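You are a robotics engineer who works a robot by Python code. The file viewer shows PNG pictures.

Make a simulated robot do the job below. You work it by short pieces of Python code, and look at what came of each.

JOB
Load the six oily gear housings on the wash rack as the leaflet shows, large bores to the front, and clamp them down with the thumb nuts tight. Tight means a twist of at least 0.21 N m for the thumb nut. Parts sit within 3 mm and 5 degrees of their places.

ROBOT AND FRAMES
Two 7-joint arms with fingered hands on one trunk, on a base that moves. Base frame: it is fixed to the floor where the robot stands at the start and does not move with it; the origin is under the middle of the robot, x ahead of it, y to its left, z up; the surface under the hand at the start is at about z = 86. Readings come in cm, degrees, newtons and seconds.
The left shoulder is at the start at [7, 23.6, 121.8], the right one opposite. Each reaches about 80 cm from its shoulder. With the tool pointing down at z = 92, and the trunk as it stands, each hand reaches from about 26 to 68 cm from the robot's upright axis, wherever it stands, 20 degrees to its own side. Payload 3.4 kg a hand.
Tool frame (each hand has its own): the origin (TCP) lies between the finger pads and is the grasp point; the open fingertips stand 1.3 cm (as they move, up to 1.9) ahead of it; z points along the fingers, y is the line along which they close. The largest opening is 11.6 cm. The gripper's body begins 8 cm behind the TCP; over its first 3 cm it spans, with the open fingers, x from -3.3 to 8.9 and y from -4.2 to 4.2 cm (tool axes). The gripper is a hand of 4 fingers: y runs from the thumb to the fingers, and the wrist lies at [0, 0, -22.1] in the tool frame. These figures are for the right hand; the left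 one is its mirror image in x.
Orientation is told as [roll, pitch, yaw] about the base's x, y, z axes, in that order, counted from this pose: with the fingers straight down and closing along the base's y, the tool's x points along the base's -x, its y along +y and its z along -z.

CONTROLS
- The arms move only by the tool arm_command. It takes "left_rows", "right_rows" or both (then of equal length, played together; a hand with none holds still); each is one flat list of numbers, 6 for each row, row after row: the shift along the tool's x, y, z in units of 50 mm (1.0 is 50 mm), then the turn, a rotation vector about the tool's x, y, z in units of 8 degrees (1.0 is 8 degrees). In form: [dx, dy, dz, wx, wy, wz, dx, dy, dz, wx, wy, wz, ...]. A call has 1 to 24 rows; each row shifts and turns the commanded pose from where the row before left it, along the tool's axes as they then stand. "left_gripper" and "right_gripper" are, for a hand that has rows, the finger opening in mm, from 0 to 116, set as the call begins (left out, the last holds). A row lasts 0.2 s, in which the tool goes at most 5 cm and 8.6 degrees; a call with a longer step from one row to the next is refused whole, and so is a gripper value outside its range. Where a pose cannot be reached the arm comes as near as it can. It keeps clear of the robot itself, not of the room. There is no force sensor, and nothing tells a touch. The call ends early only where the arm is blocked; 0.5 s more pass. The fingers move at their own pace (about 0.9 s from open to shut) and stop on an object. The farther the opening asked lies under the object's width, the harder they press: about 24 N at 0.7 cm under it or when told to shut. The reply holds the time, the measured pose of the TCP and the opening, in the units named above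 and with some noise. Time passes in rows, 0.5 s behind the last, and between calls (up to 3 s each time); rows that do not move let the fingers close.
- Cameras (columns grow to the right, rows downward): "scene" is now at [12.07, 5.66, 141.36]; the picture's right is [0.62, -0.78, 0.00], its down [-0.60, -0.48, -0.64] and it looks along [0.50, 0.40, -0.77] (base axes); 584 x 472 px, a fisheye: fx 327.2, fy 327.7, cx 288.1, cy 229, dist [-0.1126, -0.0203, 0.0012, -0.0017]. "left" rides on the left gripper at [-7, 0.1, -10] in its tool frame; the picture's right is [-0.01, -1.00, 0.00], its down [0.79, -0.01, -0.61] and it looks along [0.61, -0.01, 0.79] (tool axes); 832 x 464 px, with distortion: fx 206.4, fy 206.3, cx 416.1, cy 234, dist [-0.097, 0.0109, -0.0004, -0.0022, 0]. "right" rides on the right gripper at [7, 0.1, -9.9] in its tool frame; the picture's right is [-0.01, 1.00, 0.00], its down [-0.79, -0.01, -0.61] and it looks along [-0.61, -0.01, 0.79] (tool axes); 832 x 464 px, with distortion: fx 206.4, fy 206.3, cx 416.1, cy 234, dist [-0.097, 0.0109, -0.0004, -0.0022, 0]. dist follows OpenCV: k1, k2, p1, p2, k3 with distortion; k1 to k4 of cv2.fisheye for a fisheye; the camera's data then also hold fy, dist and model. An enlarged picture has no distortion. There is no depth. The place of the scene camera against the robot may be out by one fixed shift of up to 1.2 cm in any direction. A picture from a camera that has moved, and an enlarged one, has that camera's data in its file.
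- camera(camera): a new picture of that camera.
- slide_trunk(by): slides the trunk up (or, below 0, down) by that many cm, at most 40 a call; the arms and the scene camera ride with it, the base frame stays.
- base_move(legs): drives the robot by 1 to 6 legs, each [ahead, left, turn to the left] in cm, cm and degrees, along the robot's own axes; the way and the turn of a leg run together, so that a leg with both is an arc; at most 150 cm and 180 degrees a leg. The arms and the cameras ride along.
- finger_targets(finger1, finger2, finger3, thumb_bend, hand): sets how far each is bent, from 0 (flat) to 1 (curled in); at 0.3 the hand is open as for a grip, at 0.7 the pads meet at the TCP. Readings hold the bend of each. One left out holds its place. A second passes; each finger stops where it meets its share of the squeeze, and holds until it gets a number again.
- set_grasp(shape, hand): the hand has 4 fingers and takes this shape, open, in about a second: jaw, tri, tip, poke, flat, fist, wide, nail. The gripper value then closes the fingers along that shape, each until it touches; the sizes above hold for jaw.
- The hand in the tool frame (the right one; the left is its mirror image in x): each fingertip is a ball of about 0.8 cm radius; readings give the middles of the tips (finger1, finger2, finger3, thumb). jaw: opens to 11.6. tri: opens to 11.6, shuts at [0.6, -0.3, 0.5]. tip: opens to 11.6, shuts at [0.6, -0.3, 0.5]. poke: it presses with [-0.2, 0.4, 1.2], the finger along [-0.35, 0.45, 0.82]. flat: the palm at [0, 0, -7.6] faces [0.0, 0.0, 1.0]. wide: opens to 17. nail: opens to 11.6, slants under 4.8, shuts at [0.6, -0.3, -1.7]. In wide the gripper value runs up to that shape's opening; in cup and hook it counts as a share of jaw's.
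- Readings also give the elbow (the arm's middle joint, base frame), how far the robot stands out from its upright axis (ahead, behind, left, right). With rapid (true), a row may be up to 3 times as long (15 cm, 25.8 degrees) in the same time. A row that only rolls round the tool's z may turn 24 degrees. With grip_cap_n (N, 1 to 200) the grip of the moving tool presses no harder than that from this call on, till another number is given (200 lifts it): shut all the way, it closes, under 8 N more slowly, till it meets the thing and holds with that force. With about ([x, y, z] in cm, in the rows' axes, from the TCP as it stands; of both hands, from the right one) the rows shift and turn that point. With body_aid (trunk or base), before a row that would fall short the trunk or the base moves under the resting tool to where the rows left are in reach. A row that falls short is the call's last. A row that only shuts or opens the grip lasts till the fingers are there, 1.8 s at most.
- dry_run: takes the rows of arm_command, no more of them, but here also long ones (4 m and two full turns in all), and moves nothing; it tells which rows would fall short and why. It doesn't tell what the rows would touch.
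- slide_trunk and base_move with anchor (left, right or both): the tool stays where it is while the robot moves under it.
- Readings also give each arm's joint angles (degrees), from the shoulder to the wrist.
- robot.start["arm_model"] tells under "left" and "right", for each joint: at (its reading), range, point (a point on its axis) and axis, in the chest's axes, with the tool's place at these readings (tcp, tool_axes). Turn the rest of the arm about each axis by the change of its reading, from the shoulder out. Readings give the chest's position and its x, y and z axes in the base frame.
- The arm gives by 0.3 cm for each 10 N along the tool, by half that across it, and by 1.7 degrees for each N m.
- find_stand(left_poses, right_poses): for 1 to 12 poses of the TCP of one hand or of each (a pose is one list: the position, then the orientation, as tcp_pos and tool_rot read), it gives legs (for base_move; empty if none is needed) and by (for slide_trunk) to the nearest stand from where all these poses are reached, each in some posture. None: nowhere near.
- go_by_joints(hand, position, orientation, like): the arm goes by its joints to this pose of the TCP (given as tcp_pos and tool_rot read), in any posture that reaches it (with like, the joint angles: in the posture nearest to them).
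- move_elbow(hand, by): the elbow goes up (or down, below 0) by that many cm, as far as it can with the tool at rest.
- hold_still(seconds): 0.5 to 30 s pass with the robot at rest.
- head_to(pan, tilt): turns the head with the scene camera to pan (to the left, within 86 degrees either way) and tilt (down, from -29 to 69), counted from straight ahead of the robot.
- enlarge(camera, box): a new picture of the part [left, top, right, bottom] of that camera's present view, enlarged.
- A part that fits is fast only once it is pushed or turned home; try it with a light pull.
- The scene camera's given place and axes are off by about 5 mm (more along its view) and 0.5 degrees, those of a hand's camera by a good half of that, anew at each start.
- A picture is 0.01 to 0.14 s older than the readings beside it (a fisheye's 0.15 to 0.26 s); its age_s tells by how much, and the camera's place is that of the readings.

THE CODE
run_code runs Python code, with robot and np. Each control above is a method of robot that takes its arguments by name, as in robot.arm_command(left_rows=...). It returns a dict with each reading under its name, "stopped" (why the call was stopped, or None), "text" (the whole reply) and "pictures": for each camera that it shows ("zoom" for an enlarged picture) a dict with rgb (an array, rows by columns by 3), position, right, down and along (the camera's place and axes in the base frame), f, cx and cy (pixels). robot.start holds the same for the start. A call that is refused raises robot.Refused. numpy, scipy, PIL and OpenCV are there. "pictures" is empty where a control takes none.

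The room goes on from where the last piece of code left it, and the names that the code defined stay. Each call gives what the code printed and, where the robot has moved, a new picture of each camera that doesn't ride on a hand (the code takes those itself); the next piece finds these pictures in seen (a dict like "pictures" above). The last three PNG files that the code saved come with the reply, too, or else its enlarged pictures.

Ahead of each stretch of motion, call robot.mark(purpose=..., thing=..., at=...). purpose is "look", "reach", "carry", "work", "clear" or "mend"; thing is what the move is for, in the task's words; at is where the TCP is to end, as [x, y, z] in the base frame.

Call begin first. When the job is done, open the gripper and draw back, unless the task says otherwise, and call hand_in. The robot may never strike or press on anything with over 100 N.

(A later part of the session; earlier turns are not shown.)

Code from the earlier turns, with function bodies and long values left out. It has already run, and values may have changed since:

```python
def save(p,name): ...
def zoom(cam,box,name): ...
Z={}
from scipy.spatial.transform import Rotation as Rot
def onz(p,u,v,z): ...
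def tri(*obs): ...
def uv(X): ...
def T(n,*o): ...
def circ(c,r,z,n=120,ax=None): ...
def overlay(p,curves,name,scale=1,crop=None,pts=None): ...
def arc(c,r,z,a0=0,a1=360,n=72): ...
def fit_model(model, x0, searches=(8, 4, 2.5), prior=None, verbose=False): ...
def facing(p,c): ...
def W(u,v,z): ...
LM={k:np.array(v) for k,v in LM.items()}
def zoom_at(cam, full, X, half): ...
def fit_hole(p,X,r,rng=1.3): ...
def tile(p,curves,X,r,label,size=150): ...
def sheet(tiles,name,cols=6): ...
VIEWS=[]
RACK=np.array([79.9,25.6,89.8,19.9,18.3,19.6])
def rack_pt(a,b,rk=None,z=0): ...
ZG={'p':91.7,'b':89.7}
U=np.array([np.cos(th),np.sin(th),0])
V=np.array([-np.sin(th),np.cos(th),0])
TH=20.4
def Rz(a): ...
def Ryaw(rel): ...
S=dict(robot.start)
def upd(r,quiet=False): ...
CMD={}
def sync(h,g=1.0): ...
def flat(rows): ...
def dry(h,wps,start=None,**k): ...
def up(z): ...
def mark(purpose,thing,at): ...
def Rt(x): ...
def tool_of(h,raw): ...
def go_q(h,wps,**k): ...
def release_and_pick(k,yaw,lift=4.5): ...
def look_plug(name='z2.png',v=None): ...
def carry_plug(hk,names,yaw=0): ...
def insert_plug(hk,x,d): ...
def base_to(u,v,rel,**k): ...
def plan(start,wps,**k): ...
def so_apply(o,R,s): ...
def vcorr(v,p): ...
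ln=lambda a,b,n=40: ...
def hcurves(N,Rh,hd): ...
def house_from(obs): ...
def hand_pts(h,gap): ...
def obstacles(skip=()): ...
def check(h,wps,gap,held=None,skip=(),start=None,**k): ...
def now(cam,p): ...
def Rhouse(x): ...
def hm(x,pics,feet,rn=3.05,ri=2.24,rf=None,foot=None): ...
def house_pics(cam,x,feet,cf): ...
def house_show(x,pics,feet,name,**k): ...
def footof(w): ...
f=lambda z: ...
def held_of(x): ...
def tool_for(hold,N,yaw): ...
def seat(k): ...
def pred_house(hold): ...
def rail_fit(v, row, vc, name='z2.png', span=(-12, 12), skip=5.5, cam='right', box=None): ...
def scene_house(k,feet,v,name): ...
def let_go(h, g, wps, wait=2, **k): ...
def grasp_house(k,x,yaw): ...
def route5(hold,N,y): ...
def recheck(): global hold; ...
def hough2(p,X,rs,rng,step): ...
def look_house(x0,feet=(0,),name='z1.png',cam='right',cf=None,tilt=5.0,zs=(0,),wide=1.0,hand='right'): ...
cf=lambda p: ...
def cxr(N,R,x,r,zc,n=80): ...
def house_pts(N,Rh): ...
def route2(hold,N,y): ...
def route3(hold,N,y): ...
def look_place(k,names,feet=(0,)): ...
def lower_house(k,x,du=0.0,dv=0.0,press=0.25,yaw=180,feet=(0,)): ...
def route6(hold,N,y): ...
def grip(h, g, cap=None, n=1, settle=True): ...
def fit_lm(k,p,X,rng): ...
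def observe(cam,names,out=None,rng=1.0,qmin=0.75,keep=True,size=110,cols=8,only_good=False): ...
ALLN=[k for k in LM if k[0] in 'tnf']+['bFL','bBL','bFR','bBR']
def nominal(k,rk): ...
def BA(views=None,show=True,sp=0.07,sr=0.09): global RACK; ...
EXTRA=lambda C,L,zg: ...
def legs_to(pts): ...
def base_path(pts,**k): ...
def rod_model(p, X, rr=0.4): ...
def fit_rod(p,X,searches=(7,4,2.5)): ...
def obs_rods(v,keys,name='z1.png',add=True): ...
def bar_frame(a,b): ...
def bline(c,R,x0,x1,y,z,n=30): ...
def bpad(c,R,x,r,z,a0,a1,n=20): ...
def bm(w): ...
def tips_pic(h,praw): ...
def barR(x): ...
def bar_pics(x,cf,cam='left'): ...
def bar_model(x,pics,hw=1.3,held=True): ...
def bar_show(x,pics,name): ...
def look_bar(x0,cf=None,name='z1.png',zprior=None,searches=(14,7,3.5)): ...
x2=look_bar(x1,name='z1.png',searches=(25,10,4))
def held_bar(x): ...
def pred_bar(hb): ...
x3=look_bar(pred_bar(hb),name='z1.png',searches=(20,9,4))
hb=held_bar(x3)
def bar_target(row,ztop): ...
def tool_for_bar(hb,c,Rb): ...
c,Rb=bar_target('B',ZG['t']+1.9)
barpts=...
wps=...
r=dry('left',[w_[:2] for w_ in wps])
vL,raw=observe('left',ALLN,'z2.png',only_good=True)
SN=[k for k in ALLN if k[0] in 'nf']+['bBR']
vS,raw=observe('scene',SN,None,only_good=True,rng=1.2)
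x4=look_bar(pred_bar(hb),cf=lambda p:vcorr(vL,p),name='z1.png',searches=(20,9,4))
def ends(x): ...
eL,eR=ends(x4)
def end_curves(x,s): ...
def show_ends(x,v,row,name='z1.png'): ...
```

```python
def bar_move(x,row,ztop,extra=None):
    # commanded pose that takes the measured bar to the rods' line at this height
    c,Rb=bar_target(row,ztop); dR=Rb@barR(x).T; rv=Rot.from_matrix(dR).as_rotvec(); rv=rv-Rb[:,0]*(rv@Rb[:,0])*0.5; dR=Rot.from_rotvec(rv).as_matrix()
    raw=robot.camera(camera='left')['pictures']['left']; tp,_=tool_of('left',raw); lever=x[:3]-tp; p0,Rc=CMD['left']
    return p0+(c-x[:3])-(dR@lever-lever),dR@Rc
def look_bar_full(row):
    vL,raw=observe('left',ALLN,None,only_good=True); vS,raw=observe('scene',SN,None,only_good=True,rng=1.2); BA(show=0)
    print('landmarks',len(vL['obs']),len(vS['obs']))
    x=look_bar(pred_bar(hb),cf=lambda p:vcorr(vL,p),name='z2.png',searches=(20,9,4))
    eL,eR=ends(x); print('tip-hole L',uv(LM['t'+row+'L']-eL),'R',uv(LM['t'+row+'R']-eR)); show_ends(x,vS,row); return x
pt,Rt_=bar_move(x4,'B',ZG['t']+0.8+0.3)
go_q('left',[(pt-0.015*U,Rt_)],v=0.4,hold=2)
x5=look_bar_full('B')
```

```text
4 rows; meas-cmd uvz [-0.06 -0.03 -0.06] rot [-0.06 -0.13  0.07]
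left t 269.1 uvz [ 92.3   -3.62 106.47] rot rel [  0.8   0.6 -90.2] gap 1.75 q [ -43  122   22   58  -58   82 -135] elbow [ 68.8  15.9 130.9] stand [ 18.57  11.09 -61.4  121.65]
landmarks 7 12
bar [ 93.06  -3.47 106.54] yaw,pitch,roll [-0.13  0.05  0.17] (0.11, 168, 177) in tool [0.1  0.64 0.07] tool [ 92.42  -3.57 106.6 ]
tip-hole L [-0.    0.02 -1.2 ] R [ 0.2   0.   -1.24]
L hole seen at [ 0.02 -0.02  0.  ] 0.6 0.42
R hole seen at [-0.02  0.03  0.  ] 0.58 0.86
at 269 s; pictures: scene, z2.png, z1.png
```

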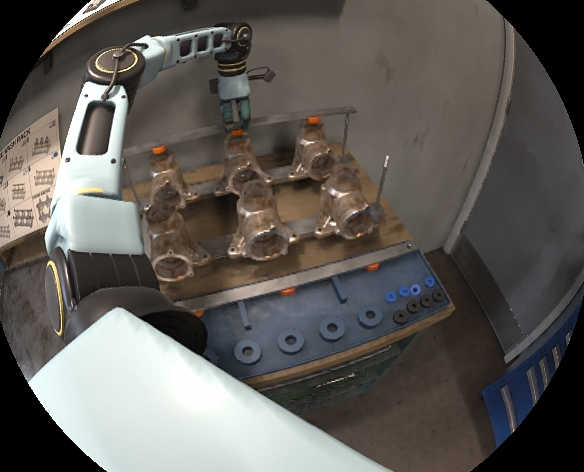

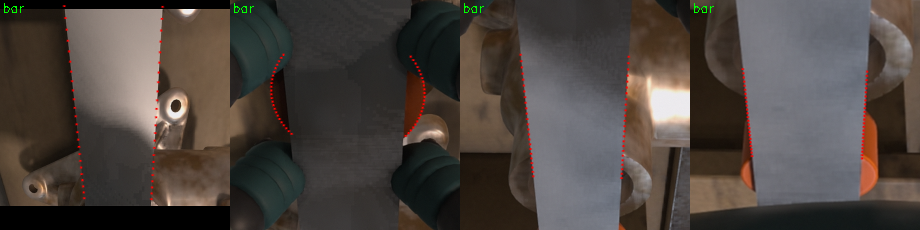

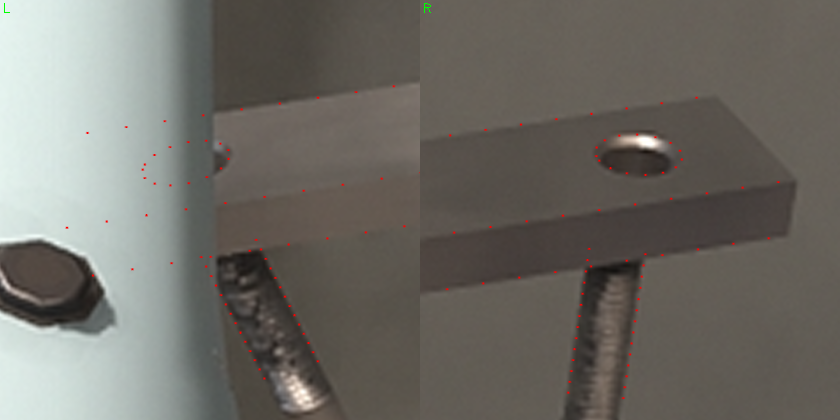

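```python
pt,Rt_=bar_move(x5,'B',ZG['t']+0.8+0.2)
go_q('left',[(pt,Rt_,0.15),(pt+up(-1.5),None,0.3)],blend=0.05,hold=1)
x6=look_bar_full('B')
```

```text
8 rows; meas-cmd uvz [-0.13 -0.02  0.01] rot [-0.21  0.05 -0.14]
left t 271.2 uvz [ 92.32  -3.61 104.82] rot rel [  0.7   0.5 -90.2] gap 1.75 q [ -45  121   22   59  -58   80 -135] elbow [ 68.8  16.  130.5] stand [ 18.57  11.09 -61.4  121.65]
landmarks 7 12
bar [ 93.12  -3.53 104.81] yaw,pitch,roll [-0.05 -0.08 -0.02] (0.09, 172, 177) in tool [0.03 0.63 0.02] tool [ 92.49  -3.55 104.82]
tip-hole L [-0.02  0.07  0.47] R [0.1  0.05 0.55]
L hole seen at [0.09 0.03 0.  ] 0.61 0.4
R hole seen at [-0.   -0.01  0.  ] 0.59 0.75
at 271 s; pictures: scene, z2.png, z1.png
```

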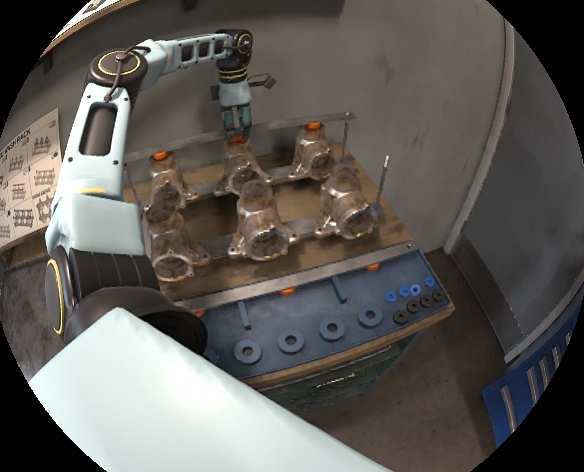

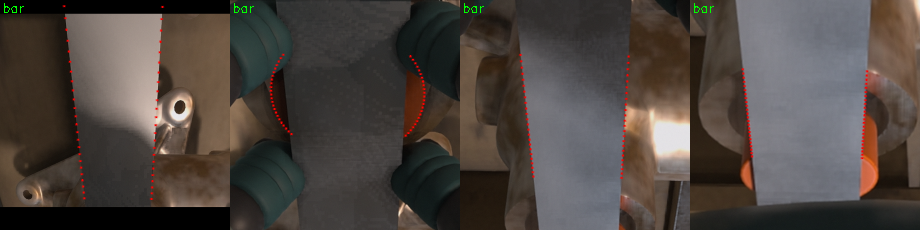

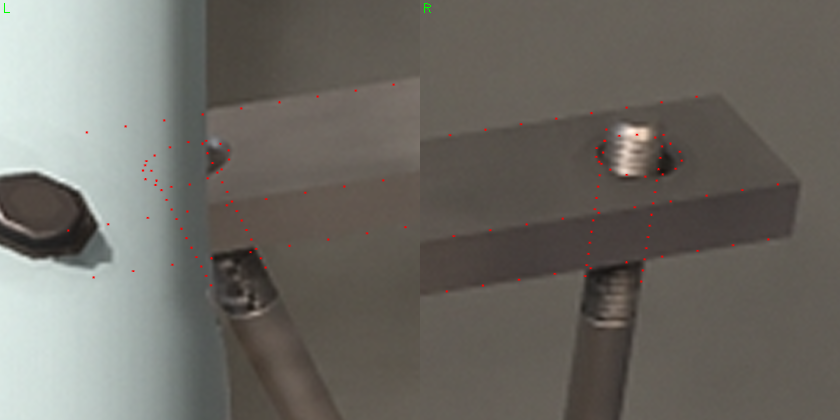

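```python
go_q('left',[(CMD['left'][0]+0.04*U+0.05*V+up(103.62-x6[2]),None,0.35)],hold=1)
x7=look_bar(pred_bar(hb),name='z2.png')
z=zoom('scene',[205,105,275,175],'z1.png')
```

```text
5 rows; meas-cmd uvz [ 0.03 -0.02  0.1 ] rot [-0.21  0.05 -0.14]
left t 272.3 uvz [ 92.52  -3.55 103.72] rot rel [  0.7   0.5 -90.2] gap 1.75 q [ -46  121   22   59  -58   79 -135] elbow [ 68.9  15.6 130.6] stand [ 18.57  11.09 -61.4  121.65]
bar [ 93.11  -3.44 103.77] yaw,pitch,roll [-0.07 -0.05  0.01] (0.14, 171, 181) in tool [0.07 0.63 0.06] tool [ 92.48  -3.51 103.82]
at 272 s; pictures: scene, z2.png, z1.png
```

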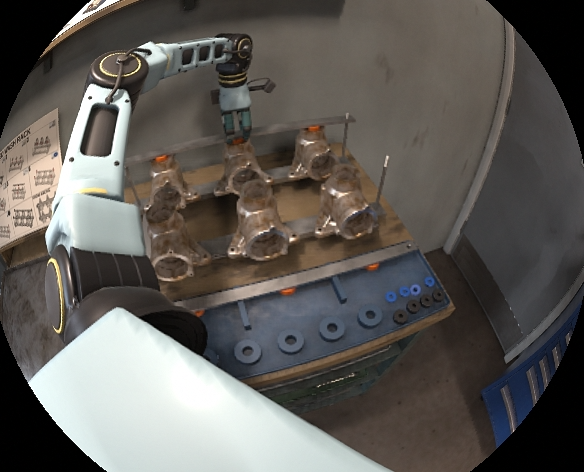

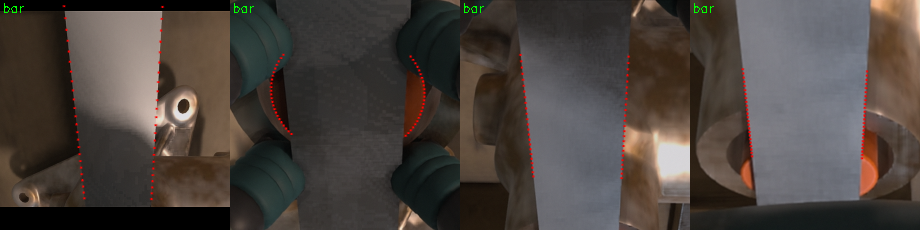

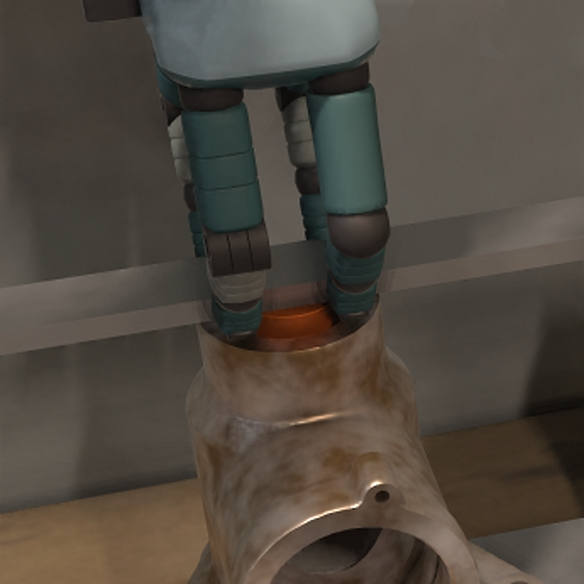

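```python
print(S['left_bend'],S['left_fingertips'])
p0=CMD['left'][0]; mark('clear','clamp bar',p0+up(5))
upd(robot.finger_targets(finger1=0.3,finger2=0.3,finger3=0.55,thumb_bend=0.55,hand='left')); print(S['left_bend'],S['left_fingertips'])
x8=look_bar(x7-np.r_[0,0,0.35,0,0,0],name='z2.png',searches=(20,9,4))
vS,raw=observe('scene',SN+['bBL'],None,only_good=True,rng=1.2,keep=False); 
print({k:uv(o['X']-LM[k])[:2] for k,o in vS['obs'].items()})
z=zoom('scene',[280,100,360,170],'z1.png')
```

```text
[0.58, 0.58, 0.68, 0.67] [[-1.87, 2.55, 0.49], [1.87, 2.58, 0.42], [2.0, -1.15, 0.41], [-1.93, -1.07, 0.36]]
[0.31, 0.31, 0.55, 0.55] [[-1.92, 6.49, 0.46], [1.92, 6.51, 0.48], [1.91, -2.95, 0.58], [-1.91, -3.0, 0.37]]
bar [ 93.12  -3.35 103.33] yaw,pitch,roll [-0.11  0.01  0.05] (0.15, 181, 189) in tool [0.01 0.58 0.4 ] tool [ 92.53  -3.36 103.73]
{'nFL': array([0.13, 0.18]), 'fFL2': array([0.11, 0.17]), 'nFM': array([0.12, 0.17]), 'fFM1': array([0.12, 0.18]), 'fFM2': array([0.13, 0.18]), 'nFR': array([0.16, 0.18]), 'fFR1': array([0.13, 0.17]), 'fBL2': array([0.06, 0.18]), 'fBM1': array([0.08, 0.19]), 'fBM2': array([0.1 , 0.19]), 'fBR1': array([0.11, 0.2 ]), 'bBR': array([0.13, 0.14])}
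at 275 s; pictures: scene, z2.png, z1.png
```

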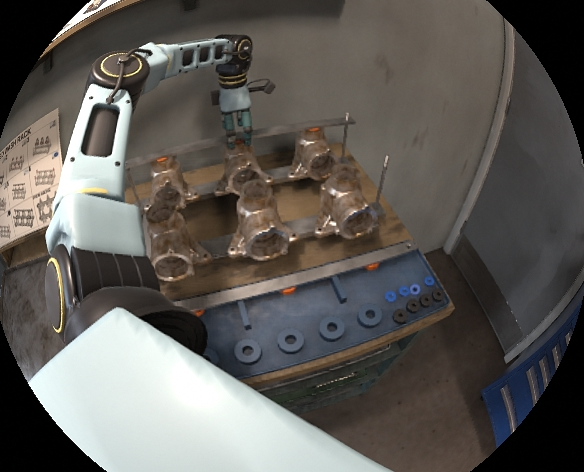

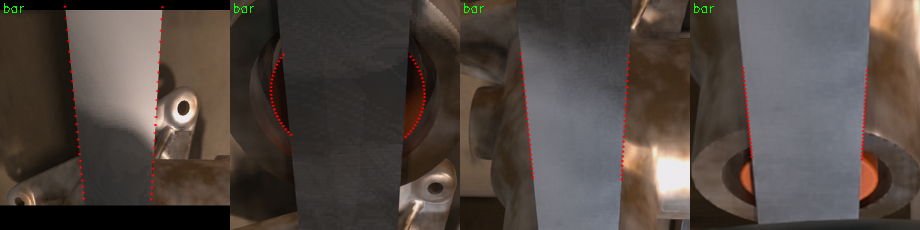

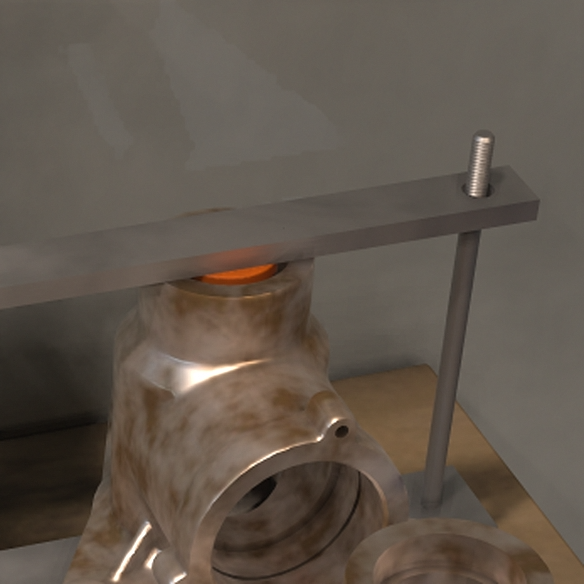

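```python
cB,RBb=bar_frame(LM['bBL'],LM['bBR']); yawB=np.degrees(np.arctan2(RBb[1,0],RBb[0,0]))-TH-180
gB=cB-4.15*U
sync('left',0.5)
wps=[(p0+up(4),None,2.5),(W(75,-4.5,107.8),Ryaw(yawB)),(np.r_[gB[:2],107.3],None),(np.r_[gB[:2],102.5],None,2.5)]
mark('reach','clamp bar',gB)
go_q('left',wps,blend=3); sync('left',0.5)
vL,raw=observe('left',ALLN,None,only_good=True); save(raw,'z3.png'); BA(show=1)
xb=look_bar(np.r_[cB,yawB+90,0,0],cf=lambda p:vcorr(vL,p)); print(uv(cB))
full=vcorr(vL,raw); Nn=LM['nFM']; Rn=Rz(180+TH)
p=vcorr(vL,zoom_at('left',full,Nn+Rn@[8.5,0,-6],5.5))
overlay(p,[cxr(Nn,Rn,x_,4.1,6.3) for x_ in(8.2,8.7,9.2)],'z2.png')
```

```text
13 rows; meas-cmd uvz [-0.12  0.1  -0.01] rot [ 0.1  -0.1   0.01]
left t 278.6 uvz [ 56.72  -5.53 102.49] rot rel [  0.1   0.1 -89.7] gap 8.1 q [-17 119  18 138 -71  69 -64] elbow [ 66.6  21.5 134.6] stand [ 18.57  11.09 -61.4  121.81]
left [-0.19 -0.05  0.18 -0.03  0.01 -0.03] +- [0.09 0.14 0.16 0.07 0.08 0.08]
rack [79.42 25.84 89.65 20.44 18.48 19.48] {'b': 89.48, 't': 105.32, 'n': 102.43, 'f': 91.87} stand [-0.13  0.07  0.06]
left [ 0.02  0.04  0.04  0.02  0.01 -0.04] mm nFM:0.07 fFM2:0.02 fFR1:0.03 fBL0:0.13 fBM2:0.03 fBR1:0.04 bBL:0.07
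bar [60.97 -5.62 89.5 ] yaw,pitch,roll [ 0.34 -0.18 -0.51] (0.09, 177, 192) in tool [-0.07  4.14 12.93] tool [ 56.81  -5.6  102.43]
[60.99 -5.63 89.49]
at 279 s; pictures: scene, z3.png, z1.png, z2.png
```

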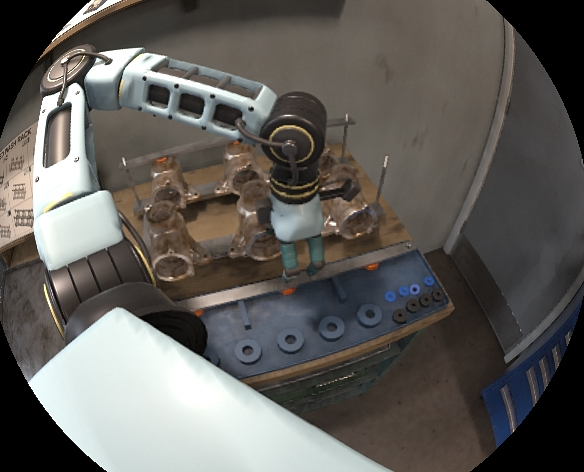

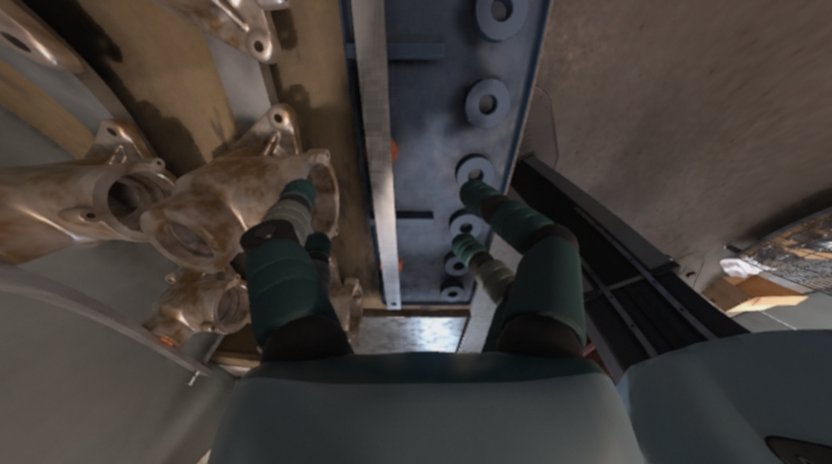

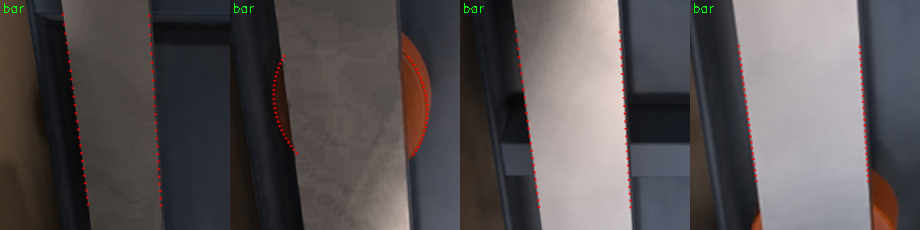

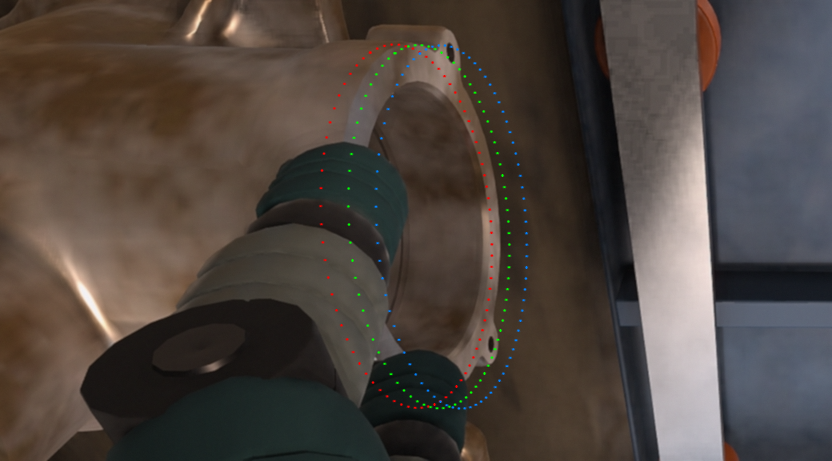

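```python
p0=CMD['left'][0]; Rg=Ryaw(-90+xb[3])
go_q('left',[(p0+0.15*U+0.05*V+up(-4),Rg,2.5),(p0+0.15*U+0.05*V+up(-10),None,2.5),(p0+0.15*U+0.05*V+up(-12.93-0.03),None,1.0)],blend=1,hold=1)
x1=look_bar(xb,name='z1.png'); print(S['left_fingertips'])
mark('work','clamp bar',CMD['left'][0])
upd(robot.finger_targets(finger1=0.61,finger2=0.61,hand='left')); print(S['left_bend'],S['left_fingertips'])
save(robot.camera(camera='left')['pictures']['left'],'z2.png')
```

```text
9 rows; meas-cmd uvz [-0.   -0.23  0.1 ] rot [ 0.1   0.2  -0.04]
left t 280.6 uvz [56.92 -5.75 89.64] rot rel [ -0.2   0.1 -89.7] gap 8.1 q [-44 127  16 134 -94  48 -53] elbow [ 68.2  14.3 132.2] stand [ 18.57  11.09 -61.4  121.81]
bar [61.1  -5.63 89.47] yaw,pitch,roll [ 0.34 -0.02 -0.55] (0.1, 167, 184) in tool [0.05 3.9  0.13] tool [57.2  -5.69 89.61]
[[-1.83, 6.62, 0.31], [1.93, 6.55, 0.55], [1.91, -2.95, 0.58], [-1.91, -3.0, 0.37]]
[0.58, 0.53, 0.55, 0.55] [[-1.86, 2.57, 0.96], [1.95, 3.08, 1.01], [1.91, -2.95, 0.58], [-1.91, -3.0, 0.37]]
at 282 s; pictures: scene, z1.png, z2.png
```

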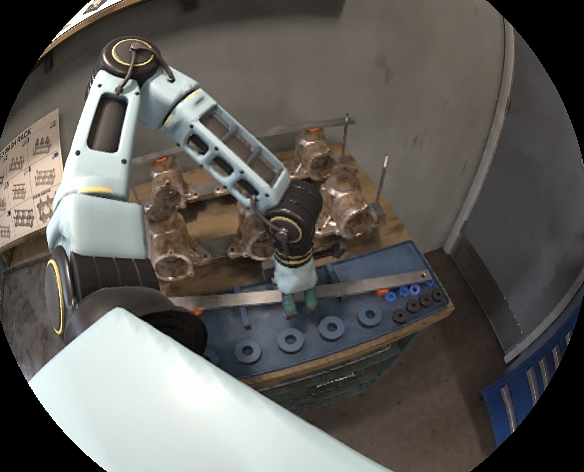

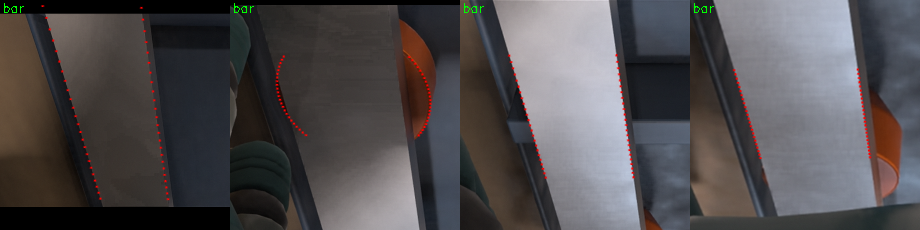

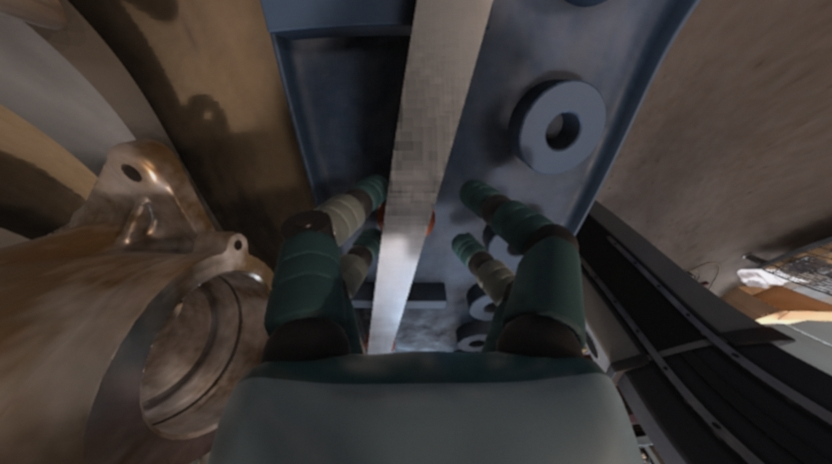

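```python
x2=look_bar(np.r_[W(57.9,-5.6,89.48),-7.5,0,0],name='z1.png',searches=(30,12,4))
eL,eR=ends(x2); print(uv(eL),uv(eR))
Z['sA_w']=zoom('scene',[365,255,450,330],'z2.png')
z=zoom('scene',[160,255,260,345],'z3.png')
```

```text
bar [57.85 -5.   89.34] yaw,pitch,roll [-7.56  6.5  -5.94] (1.28, 43, 99) in tool [0.68 0.59 0.22] tool [57.26 -5.68 89.57]
[61.83 22.5  86.2 ] [ 53.87 -32.49  92.49]
at 282 s; pictures: z1.png, z2.png, z3.png
```

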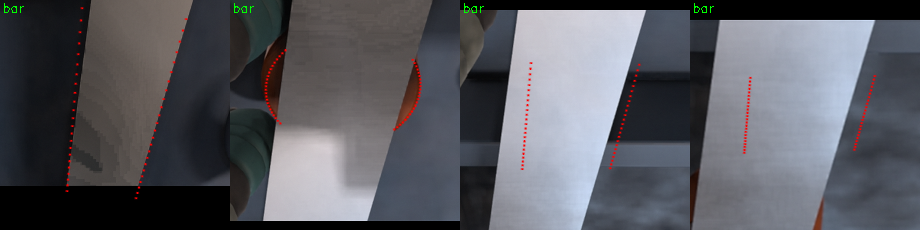

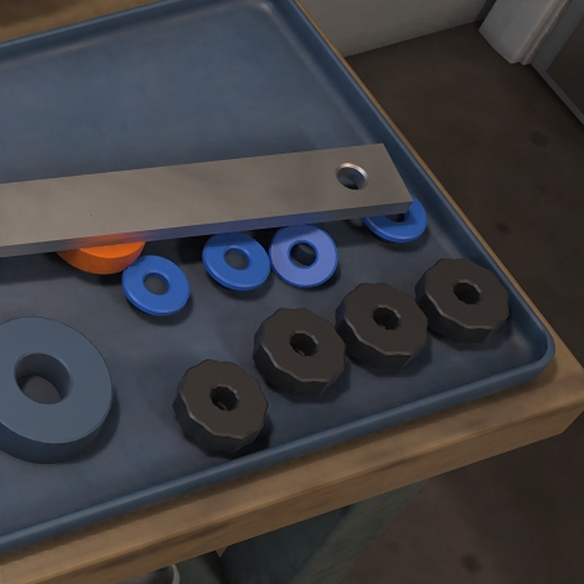

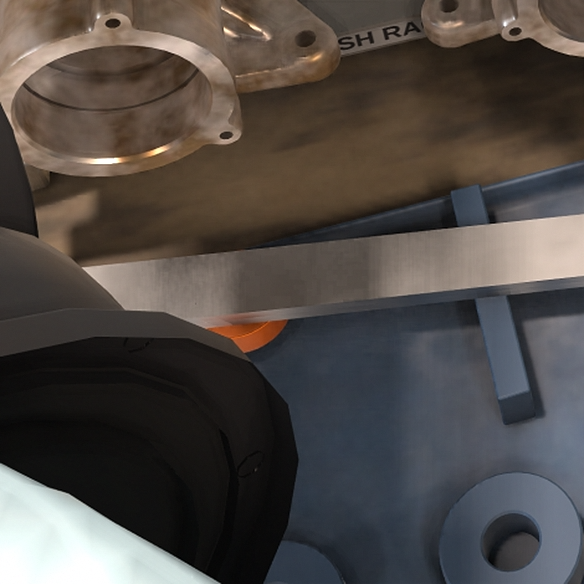

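```python
cf=lambda p:now('left',p)
x0=np.r_[W(58.1,-5.5,89.48),-9.6,0,0]; pics=bar_pics(x0,cf)
z_,q=fit_model(lambda z:bar_model(np.r_[z[:2],89.47,z[2],0,0],pics),[x0[0],x0[1],-9.6],searches=(30,14,6,3)); print(q)
x2=look_bar(np.r_[z_[:2],89.47,z_[2],0,0],name='z1.png',searches=(8,4)); eL,eR=ends(x2); print(uv(eL),uv(eR))
print(S['left_fingertips'])
```

```text
(0.82, 117, 182)
bar [57.99 -5.42 89.56] yaw,pitch,roll [-10.69  -0.02   0.28] (0.15, 180, 191) in tool [0.25 0.73 0.01] tool [57.26 -5.68 89.57]
[63.18 22.05 89.57] [ 52.8  -32.9   89.55]
[[-1.86, 2.57, 0.96], [1.95, 3.08, 1.01], [1.91, -2.95, 0.58], [-1.91, -3.0, 0.37]]
at 282 s; pictures: z1.png
```

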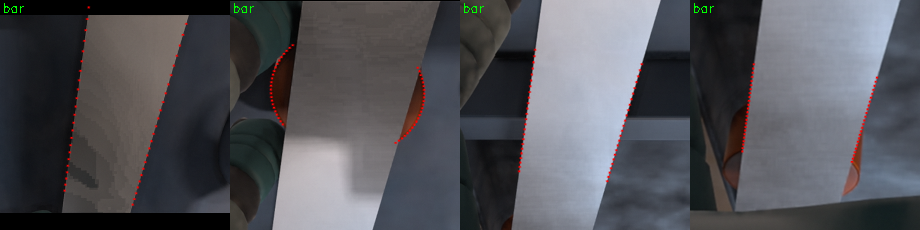

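```python
p0=CMD['left'][0]; Rb=barR(x2)
raw=robot.camera(camera='left')['pictures']['left']; tp,tR=tool_of('left',raw)
tg=x2[:3]+Rb[:,1]*0.65+up(0.03); d=tg-tp; print(uv(d))
mark('reach','clamp bar',tg)
go_q('left',[(p0+d,Ryaw(-90+x2[3]))],grip=48,v=1.0,w=5,hold=1)
print(S['left_fingertips'])
x2=look_bar(x2,name='z1.png')
grip('left',0,cap=200,n=5)
x2=look_bar(x2,name='z2.png')
```

```text
[0.09 0.38 0.02]
4 rows; meas-cmd uvz [-0.04 -0.19 -0.09] rot [0.21 0.06 0.49]
left t 283.4 uvz [56.98 -5.34 89.47] rot rel [  -0.1    0.2 -100.2] gap 4.94 q [-44 127  15 135 -94  48 -64] elbow [ 68.3  14.4 132.2] stand [ 18.57  11.09 -61.4  121.82]
[[-1.89, 3.35, 0.46], [1.92, 3.4, 0.54], [1.9, -3.3, 0.52], [-1.87, -3.11, 0.44]]
bar [57.82 -5.41 89.45] yaw,pitch,roll [-10.94   0.    -0.23] (0.11, 181, 192) in tool [0.03 0.68 0.12] tool [57.14 -5.32 89.57]
gap 1.67 tips [[-1.83, 2.56, 0.4], [1.89, 2.61, 0.36], [1.92, -1.03, 0.4], [-1.93, -1.01, 0.47]]
bar [57.79 -5.31 89.53] yaw,pitch,roll [-10.85  -0.05  -0.05] (0.09, 179, 184) in tool [0.04 0.7  0.08] tool [57.1  -5.22 89.61]
at 286 s; pictures: scene, z1.png, z2.png
```

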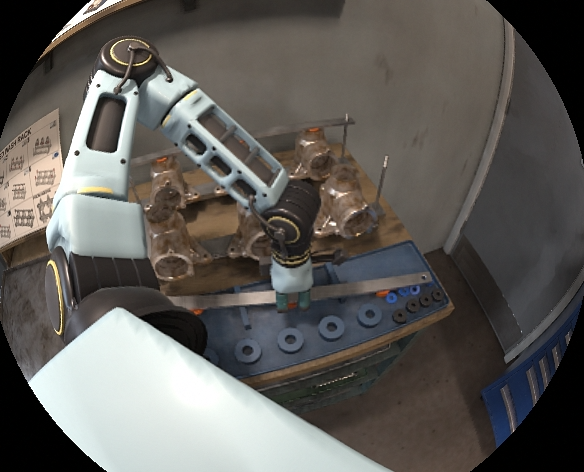

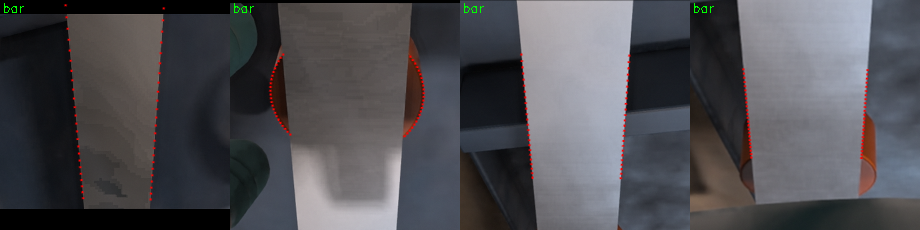

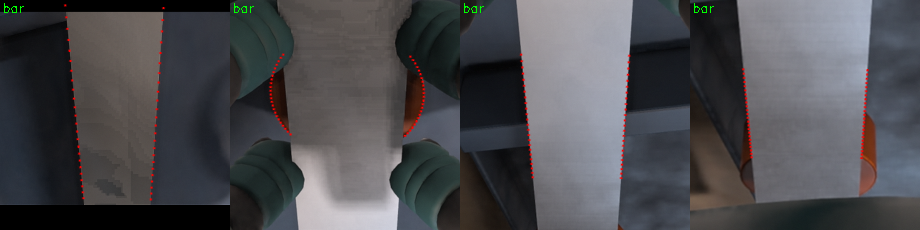

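```python
hb=held_bar(x2); c,Rb=bar_target('F',ZG['t']+1.5)
mark('carry','clamp bar',c+up(-3.3))
p0=CMD['left'][0]
go_q('left',[(p0+up(2),None,1.0),tool_for_bar(hb,W(57.3,-4.8,96),Rb)+(1.5,)],acc=0.5,w=3.0,blend=1)
x3=look_bar(pred_bar(hb),name='z1.png',searches=(20,9,4)); print(S['left_fingertips'])
z=zoom('scene',[365,255,450,330],'z2.png')
```

```text
8 rows; meas-cmd uvz [ 0.17 -0.04  0.06] rot [-0.15  0.22 -0.1 ]
left t 288.0 uvz [56.77 -4.88 96.14] rot rel [ -0.4   0.  -89.7] gap 1.67 q [-26 122  13 140 -83  58 -60] elbow [ 67.2  19.2 133.7] stand [ 18.57  11.09 -61.4  121.82]
bar [57.55 -4.84 96.  ] yaw,pitch,roll [-0.02  0.31  0.85] (0.12, 172, 184) in tool [0.07 0.72 0.14] tool [56.83 -4.91 96.14]
[[-1.83, 2.56, 0.4], [1.89, 2.61, 0.36], [1.92, -1.03, 0.4], [-1.93, -1.01, 0.47]]
at 288 s; pictures: scene, z1.png, z2.png
```

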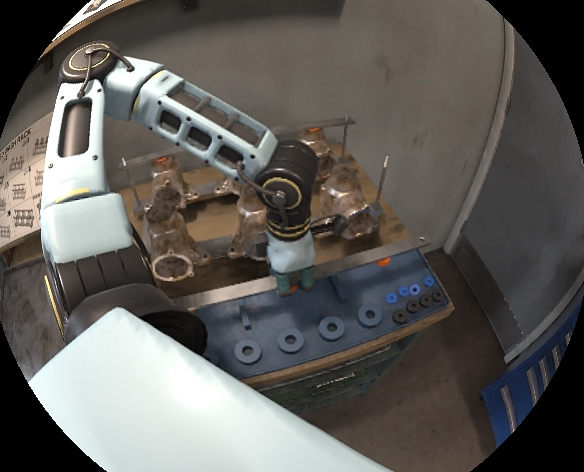

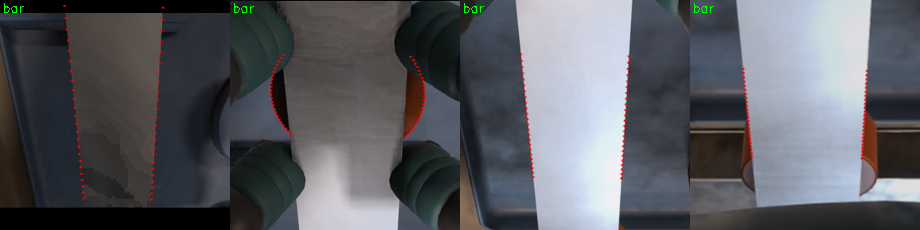

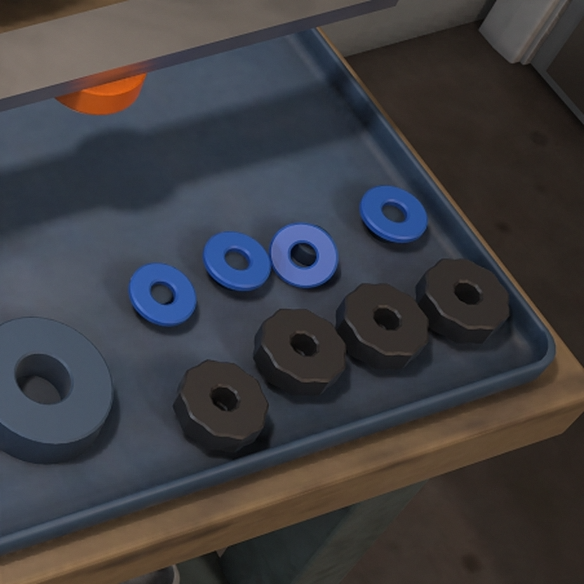

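```python
hb=held_bar(x3); sync('left',0.5)
c,Rb=bar_target('F',ZG['t']+1.5)
wps=[tool_for_bar(hb,W(58,-4.3,108.3),Rb)+(3.2,),tool_for_bar(hb,np.r_[c[:2]-1*U[:2],108.3],Rb)+(3.2,),tool_for_bar(hb,c,Rb)+(1.2,)]
check('left',wps,2,held=np.vstack([bline(hb[0],hb[1],-29.7,29.7,s*1.3,z,60) for s in(-1,1) for z in(0,-0.8)]),acc=0.7,blend=4)
go_q('left',wps,acc=0.7,blend=4,hold=2)
ALLN=[k for k in ALLN if k[0]!='b']; SN=[k for k in SN if k[0]!='b']
x4=look_bar_full('F')
```

```text
14 rows; near: {'rodFL': (1.3, [73, -4, 107]), 'rodFR': (1.3, [73, -4, 107]), 'H2': (3.6, [73, -4, 107]), 'H3': (2.3, [57, -5, 96]), 'H6': (3.6, [73, -4, 107])}
16 rows; meas-cmd uvz [-0.07 -0.17 -0.04] rot [ 0.09 -0.04  0.18]
left t 292.2 uvz [ 72.89  -3.71 106.91] rot rel [  0.5   0.4 -89.7] gap 1.67 q [  2 107   2 114 -74  87 -95] elbow [ 67.2  26.5 129.8] stand [ 18.57  11.09 -61.4  121.81]
landmarks 6 8
bar [ 73.68  -3.52 106.77] yaw,pitch,roll [ 0.21  0.17 -0.16] (0.16, 152, 175) in tool [0.16 0.74 0.2 ] tool [ 72.94  -3.68 106.97]
tip-hole L [ 0.06  0.06 -1.37] R [-0.06  0.04 -1.53]
L hole seen at [-0.03 -0.04  0.  ] 0.6 0.47
R hole seen at [-0.01 -0.01  0.  ] 0.59 0.92
at 292 s; pictures: scene, z2.png, z1.png
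```

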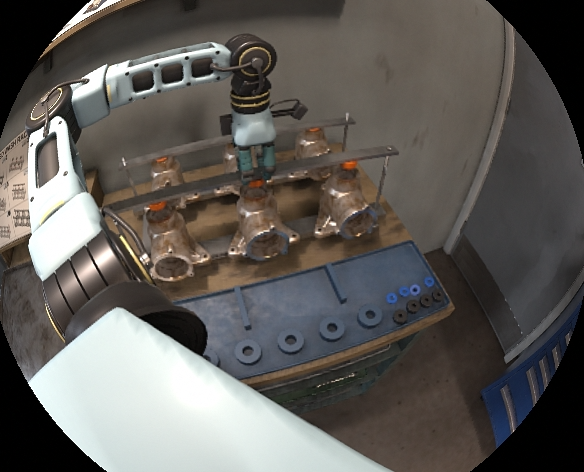

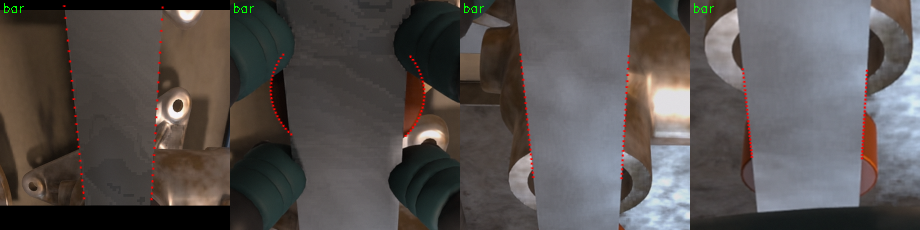

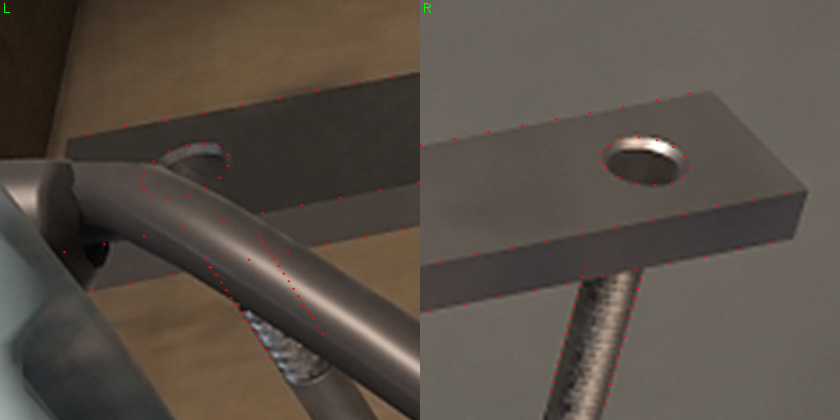

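```python
pt,Rt_=bar_move(x4,'F',ZG['t']+0.8+0.25)
go_q('left',[(pt,Rt_,0.25),(pt+up(-1.6),None,0.3)],blend=0.05,hold=1)
x6=look_bar_full('F')
```

```text
8 rows; meas-cmd uvz [-0.09  0.11 -0.11] rot [-0.08 -0.12  0.3 ]
left t 294.2 uvz [ 72.87  -3.38 104.84] rot rel [  0.5   0.4 -89.7] gap 1.67 q [  1 105   0 115 -76  85 -94] elbow [ 67.1  26.4 128.8] stand [ 18.57  11.09 -61.4  121.81]
landmarks 6 4
bar [ 73.7   -3.41 104.74] yaw,pitch,roll [ 0.24  0.03 -0.02] (0.11, 160, 172) in tool [0.24 0.78 0.2 ] tool [ 72.91  -3.65 104.94]
tip-hole L [ 0.05 -0.06  0.59] R [-0.09 -0.07  0.56]
L hole seen at [-0.16 -0.34  0.  ] 0.62 0.29
R hole seen at [ 0.14 -0.09  0.  ] 0.59 0.74
at 294 s; pictures: scene, z2.png, z1.png
```

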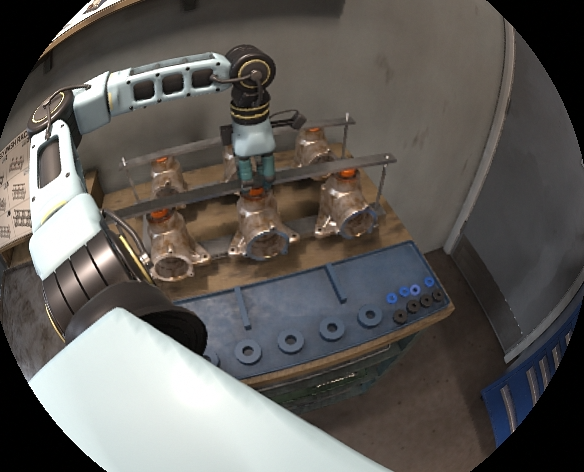

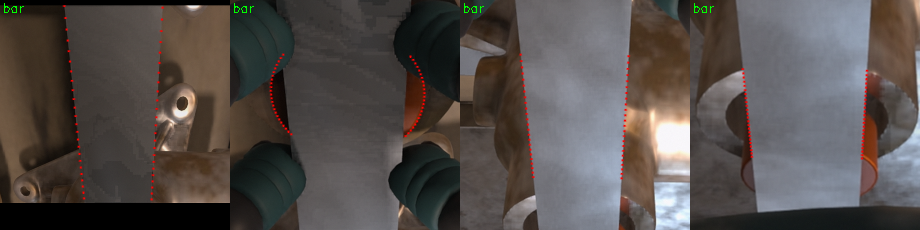

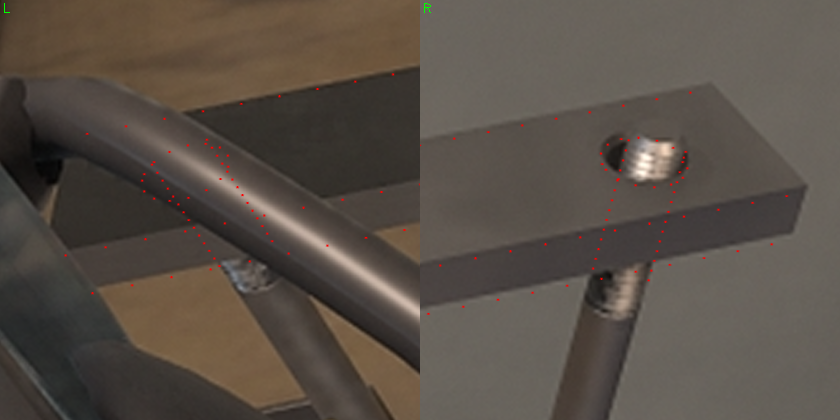

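```python
go_q('left',[(CMD['left'][0]-0.05*V+up(103.48-x6[2]),None,0.35)],hold=1)
x7=look_bar(pred_bar(hb),name='z2.png')
assert x7[2]<103.85
p0=CMD['left'][0]; mark('clear','clamp bar',p0+up(4))
let_go('left',50,[(p0+up(4.5),None,2.5)],wait=3)
vL,raw=observe('left',ALLN,None,only_good=True); vS,raw=observe('scene',SN,None,only_good=True,rng=1.2); BA(show=2)
x8=look_bar(np.r_[x7[:2],103.3,x7[3],0,0],cf=lambda p:vcorr(vL,p),name='z2.png'); show_ends(x8,vS,'F')
Z['sA_w']=vcorr(vS,zoom('scene',[380,268,450,330],'z3.png'))
```

```text
5 rows; meas-cmd uvz [-0.01 -0.08  0.07] rot [-0.08 -0.12  0.3 ]
left t 295.5 uvz [ 72.95  -3.63 103.76] rot rel [  0.5   0.4 -89.7] gap 1.69 q [  0 105  -1 115 -77  84 -94] elbow [ 67.6  26.2 128.8] stand [ 18.57  11.09 -61.4  121.82]
bar [ 73.71  -3.56 103.59] yaw,pitch,roll [ 0.13  0.02 -0.04] (0.13, 161, 180) in tool [0.11 0.72 0.19] tool [ 72.99  -3.67 103.78]
left t 299.2 uvz [ 72.92  -3.46 108.23] rot rel [  0.5   0.5 -89.7] gap 5.05 q [  2 107   4 113 -72  89 -96] elbow [ 66.9  26.3 130.4] stand [ 18.57  11.09 -61.4  121.9 ]
left [-0.18 -0.03  0.2  -0.04  0.03 -0.05] +- [0.09 0.14 0.16 0.06 0.07 0.07]
scene [ 0.08  0.77 -1.14  0.22 -0.37 -0.21] +- [0.14 0.18 0.19 0.15 0.15 0.15]
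rack [79.41 25.84 89.65 20.46 18.48 19.48] {'b': 89.47, 't': 105.32, 'n': 102.43, 'f': 91.87} stand [-0.12  0.09  0.05]
left [-0.09  0.06  0.02  0.04  0.03 -0.01] mm fFL2:0.15 fFM0:0.12 fFM2:0.21 fFR1:0.49 fBM2:0.03 fBR1:0.09
scene [-0.03 -0.2  -0.02  0.07  0.01 -0.04] mm fFL2:0.05 fFM1:0.10 fFM2:0.25 fFR1:0.25 fBL2:0.03 fBM1:0.06
bar [ 73.76  -3.48 103.28] yaw,pitch,roll [ 0.01  0.06 -0.  ] (0.21, 180, 190) in tool [0.08 0.65 4.85] tool [ 73.07  -3.6  108.12]
L hole seen at [0.43 0.16 0.  ] 0.52 0.38
R hole seen at [-0.09  0.09  0.  ] 0.59 0.78
at 299 s; pictures: scene, z2.png, z1.png, z3.png
```

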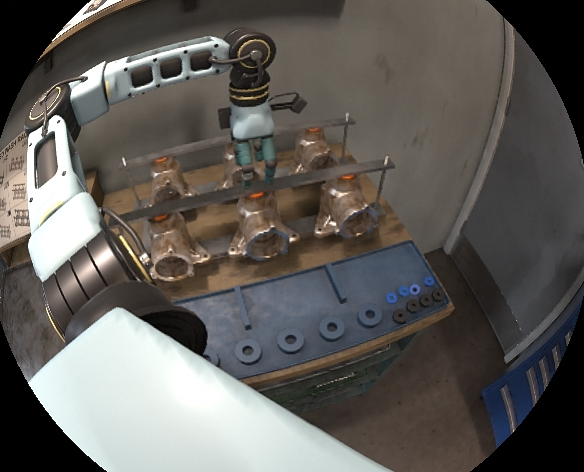

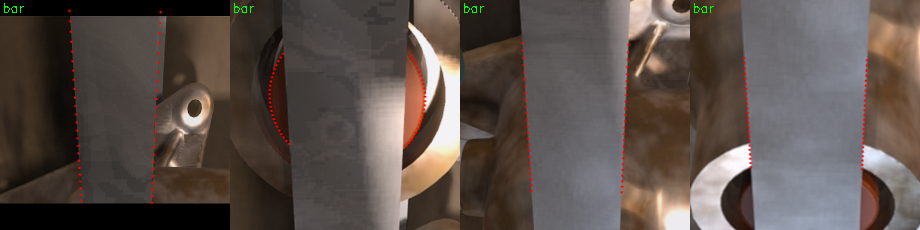

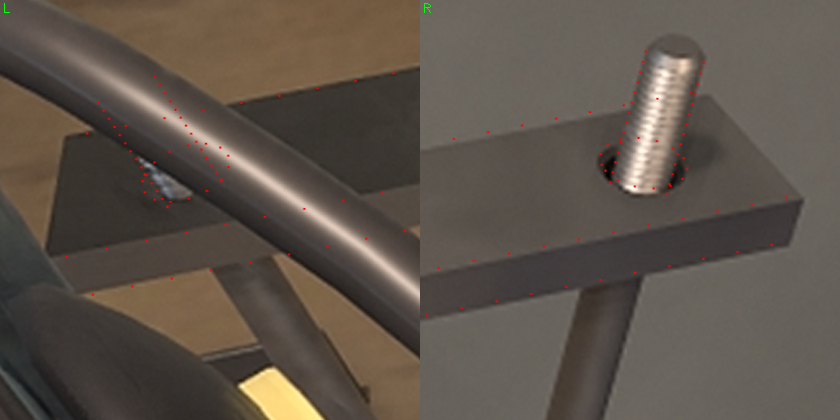

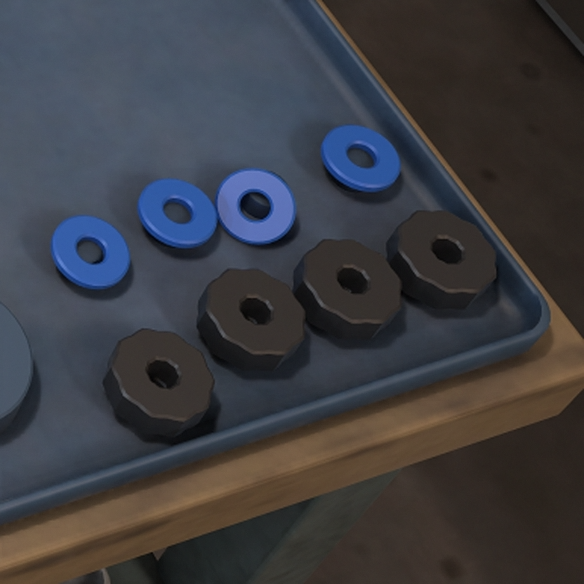

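```python
def Rn(a,b): return Rot.from_rotvec(np.radians(a*U+b*V)).as_matrix()
WD=dict(ro=1.2,rt=1.1,ri=0.43,rti=0.52,t=0.25)
def ring(x,r,dz,a0=0,a1=359,n=48): return np.array(x[:3])+arc([0,0],r,dz,a0,a1,n)@Rn(x[3],x[4]).T
BLUE=(-0.5,-0.25,0.75)
def wmodel(x,p,wd=None):
    wd=WD if wd is None else wd; a=facing(p,x); c=np.array(x[:3]); ch=wd['ro']-wd['rt']
    return [(p,ring(x,wd['ro'],-wd['t']+ch*0.5,a-70,a+70,24),dict(minstr=1.2,chan=BLUE,pol=-1,inner=c)),(p,ring(x,(wd['ro']+wd['rt'])/2,-ch*0.3,a+115,a+245,24),dict(minstr=1.2,chan=BLUE,pol=-1,inner=c)),
            (p,ring(x,wd['ro'],-wd['t']/2,a+78,a+104,6),dict(minstr=1.2,chan=BLUE,pol=-1,inner=c)),(p,ring(x,wd['ro'],-wd['t']/2,a-104,a-78,6),dict(minstr=1.2,chan=BLUE,pol=-1,inner=c)),
            (p,ring(x,wd['ri']+0.02,-0.04,a-60,a+60,14),dict(minstr=1.2,chan=BLUE,pol=1,inner=c)),(p,ring(x,wd['ri'],-wd['t']+0.04,a+130,a+230,14),dict(minstr=1.2,chan=BLUE,pol=1,inner=c))]
Vc=VIEWS[4]; print(Vc['cam'],uv(Vc['meta']['position']))
sA=Z['sA_w']; cw=vcorr(Vc,Z['c_w']); cw3=vcorr(Vc,Z['c_w3']); sw=vcorr(VIEWS[0],Z['s_w']); rw=vcorr(VIEWS[1],Z['r_w'])
WS={}
init={'w2':[(sA,178,209),(cw,462,361),(rw,497,279)],'w3':[(sA,256,205),(cw,406,305),(rw,411,294)],'w4':[(sA,361,155),(cw,283,230),(rw,295,359)]}
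for k,o in init.items():
    X,e=tri(*o); t0=(0,0) if k!='w3' else (-12,-15)
    pics=[sA,cw3 if k!='w4' else cw,sw,rw]
    x,q=fit_model(lambda x:sum([wmodel(x,p) for p in pics],[]),np.r_[X+up(0.08),t0],searches=(10,6,3)); WS[k]=x; print(k,uv(x[:3]),x[3:],q)
X=onz(sA,90,250,87.2); x,q=fit_model(lambda x:wmodel(x,sA),np.r_[X,0,-8],searches=(8,5,3),prior=lambda x:np.array([(x[2]-87.25)/0.05])); WS['w1']=x; print('w1',uv(x[:3]),x[3:],q)
NS={}
for k,o in {'n1':[(sA,163,372),(cw,598,323),(rw,534,69)],'n2':[(sA,255,309),(cw,497,272),(rw,427,154)],'n3':[(sA,352,277),(cw,402,195),(rw,320,199)],'n4':[(sA,448,249),(cw,287,98),(rw,216,242)]}.items(): NS[k]=T(k,*o)
overlay(sA,[m[1] for k in WS for m in wmodel(WS[k],sA)]+[circ(NS[k],1.5,NS[k][2],30) for k in NS],'z1.png')
overlay(cw3,[m[1] for k in('w2','w3') for m in wmodel(WS[k],cw3)],'z2.png')
print('tray rim corner',uv(onz(sA,545,318,87.0)),uv(onz(sA,400,100,87.0)),uv(onz(sA,200,465,87.0)))
```

```text
right [ 44.24 -23.22 105.62]
w2 [ 52.12 -28.04  87.59] [-2.33 -3.03] (0.49, 300, 350)
w3 [ 51.63 -30.62  87.45] [-22.95 -18.52] (0.67, 251, 342)
w4 [ 52.16 -34.83  87.6 ] [-2.73 -1.88] (0.42, 297, 352)
w1 [ 51.8  -24.84  87.26] [-3.73 -7.37] (0.19, 85, 89)
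n1 [52.64 -6.36 88.17] uv [ 47.12 -24.31  88.17] [0.04, 0.06, 0.04]
n2 [54.88 -9.55 88.17] uv [ 48.11 -28.08  88.17] [0.03, 0.05, 0.04]
n3 [ 56.01 -12.63  88.44] uv [ 48.09 -31.36  88.44] [0.02, 0.03, 0.02]
n4 [ 57.19 -15.82  88.4 ] uv [ 48.09 -34.76  88.4 ] [0.02, 0.01, 0.01]
tray rim corner [ 45.68 -37.13  87.  ] [ 53.86 -37.77  87.  ] [ 44.69 -24.41  87.  ]
at 299 s; pictures: z1.png, z2.png
```

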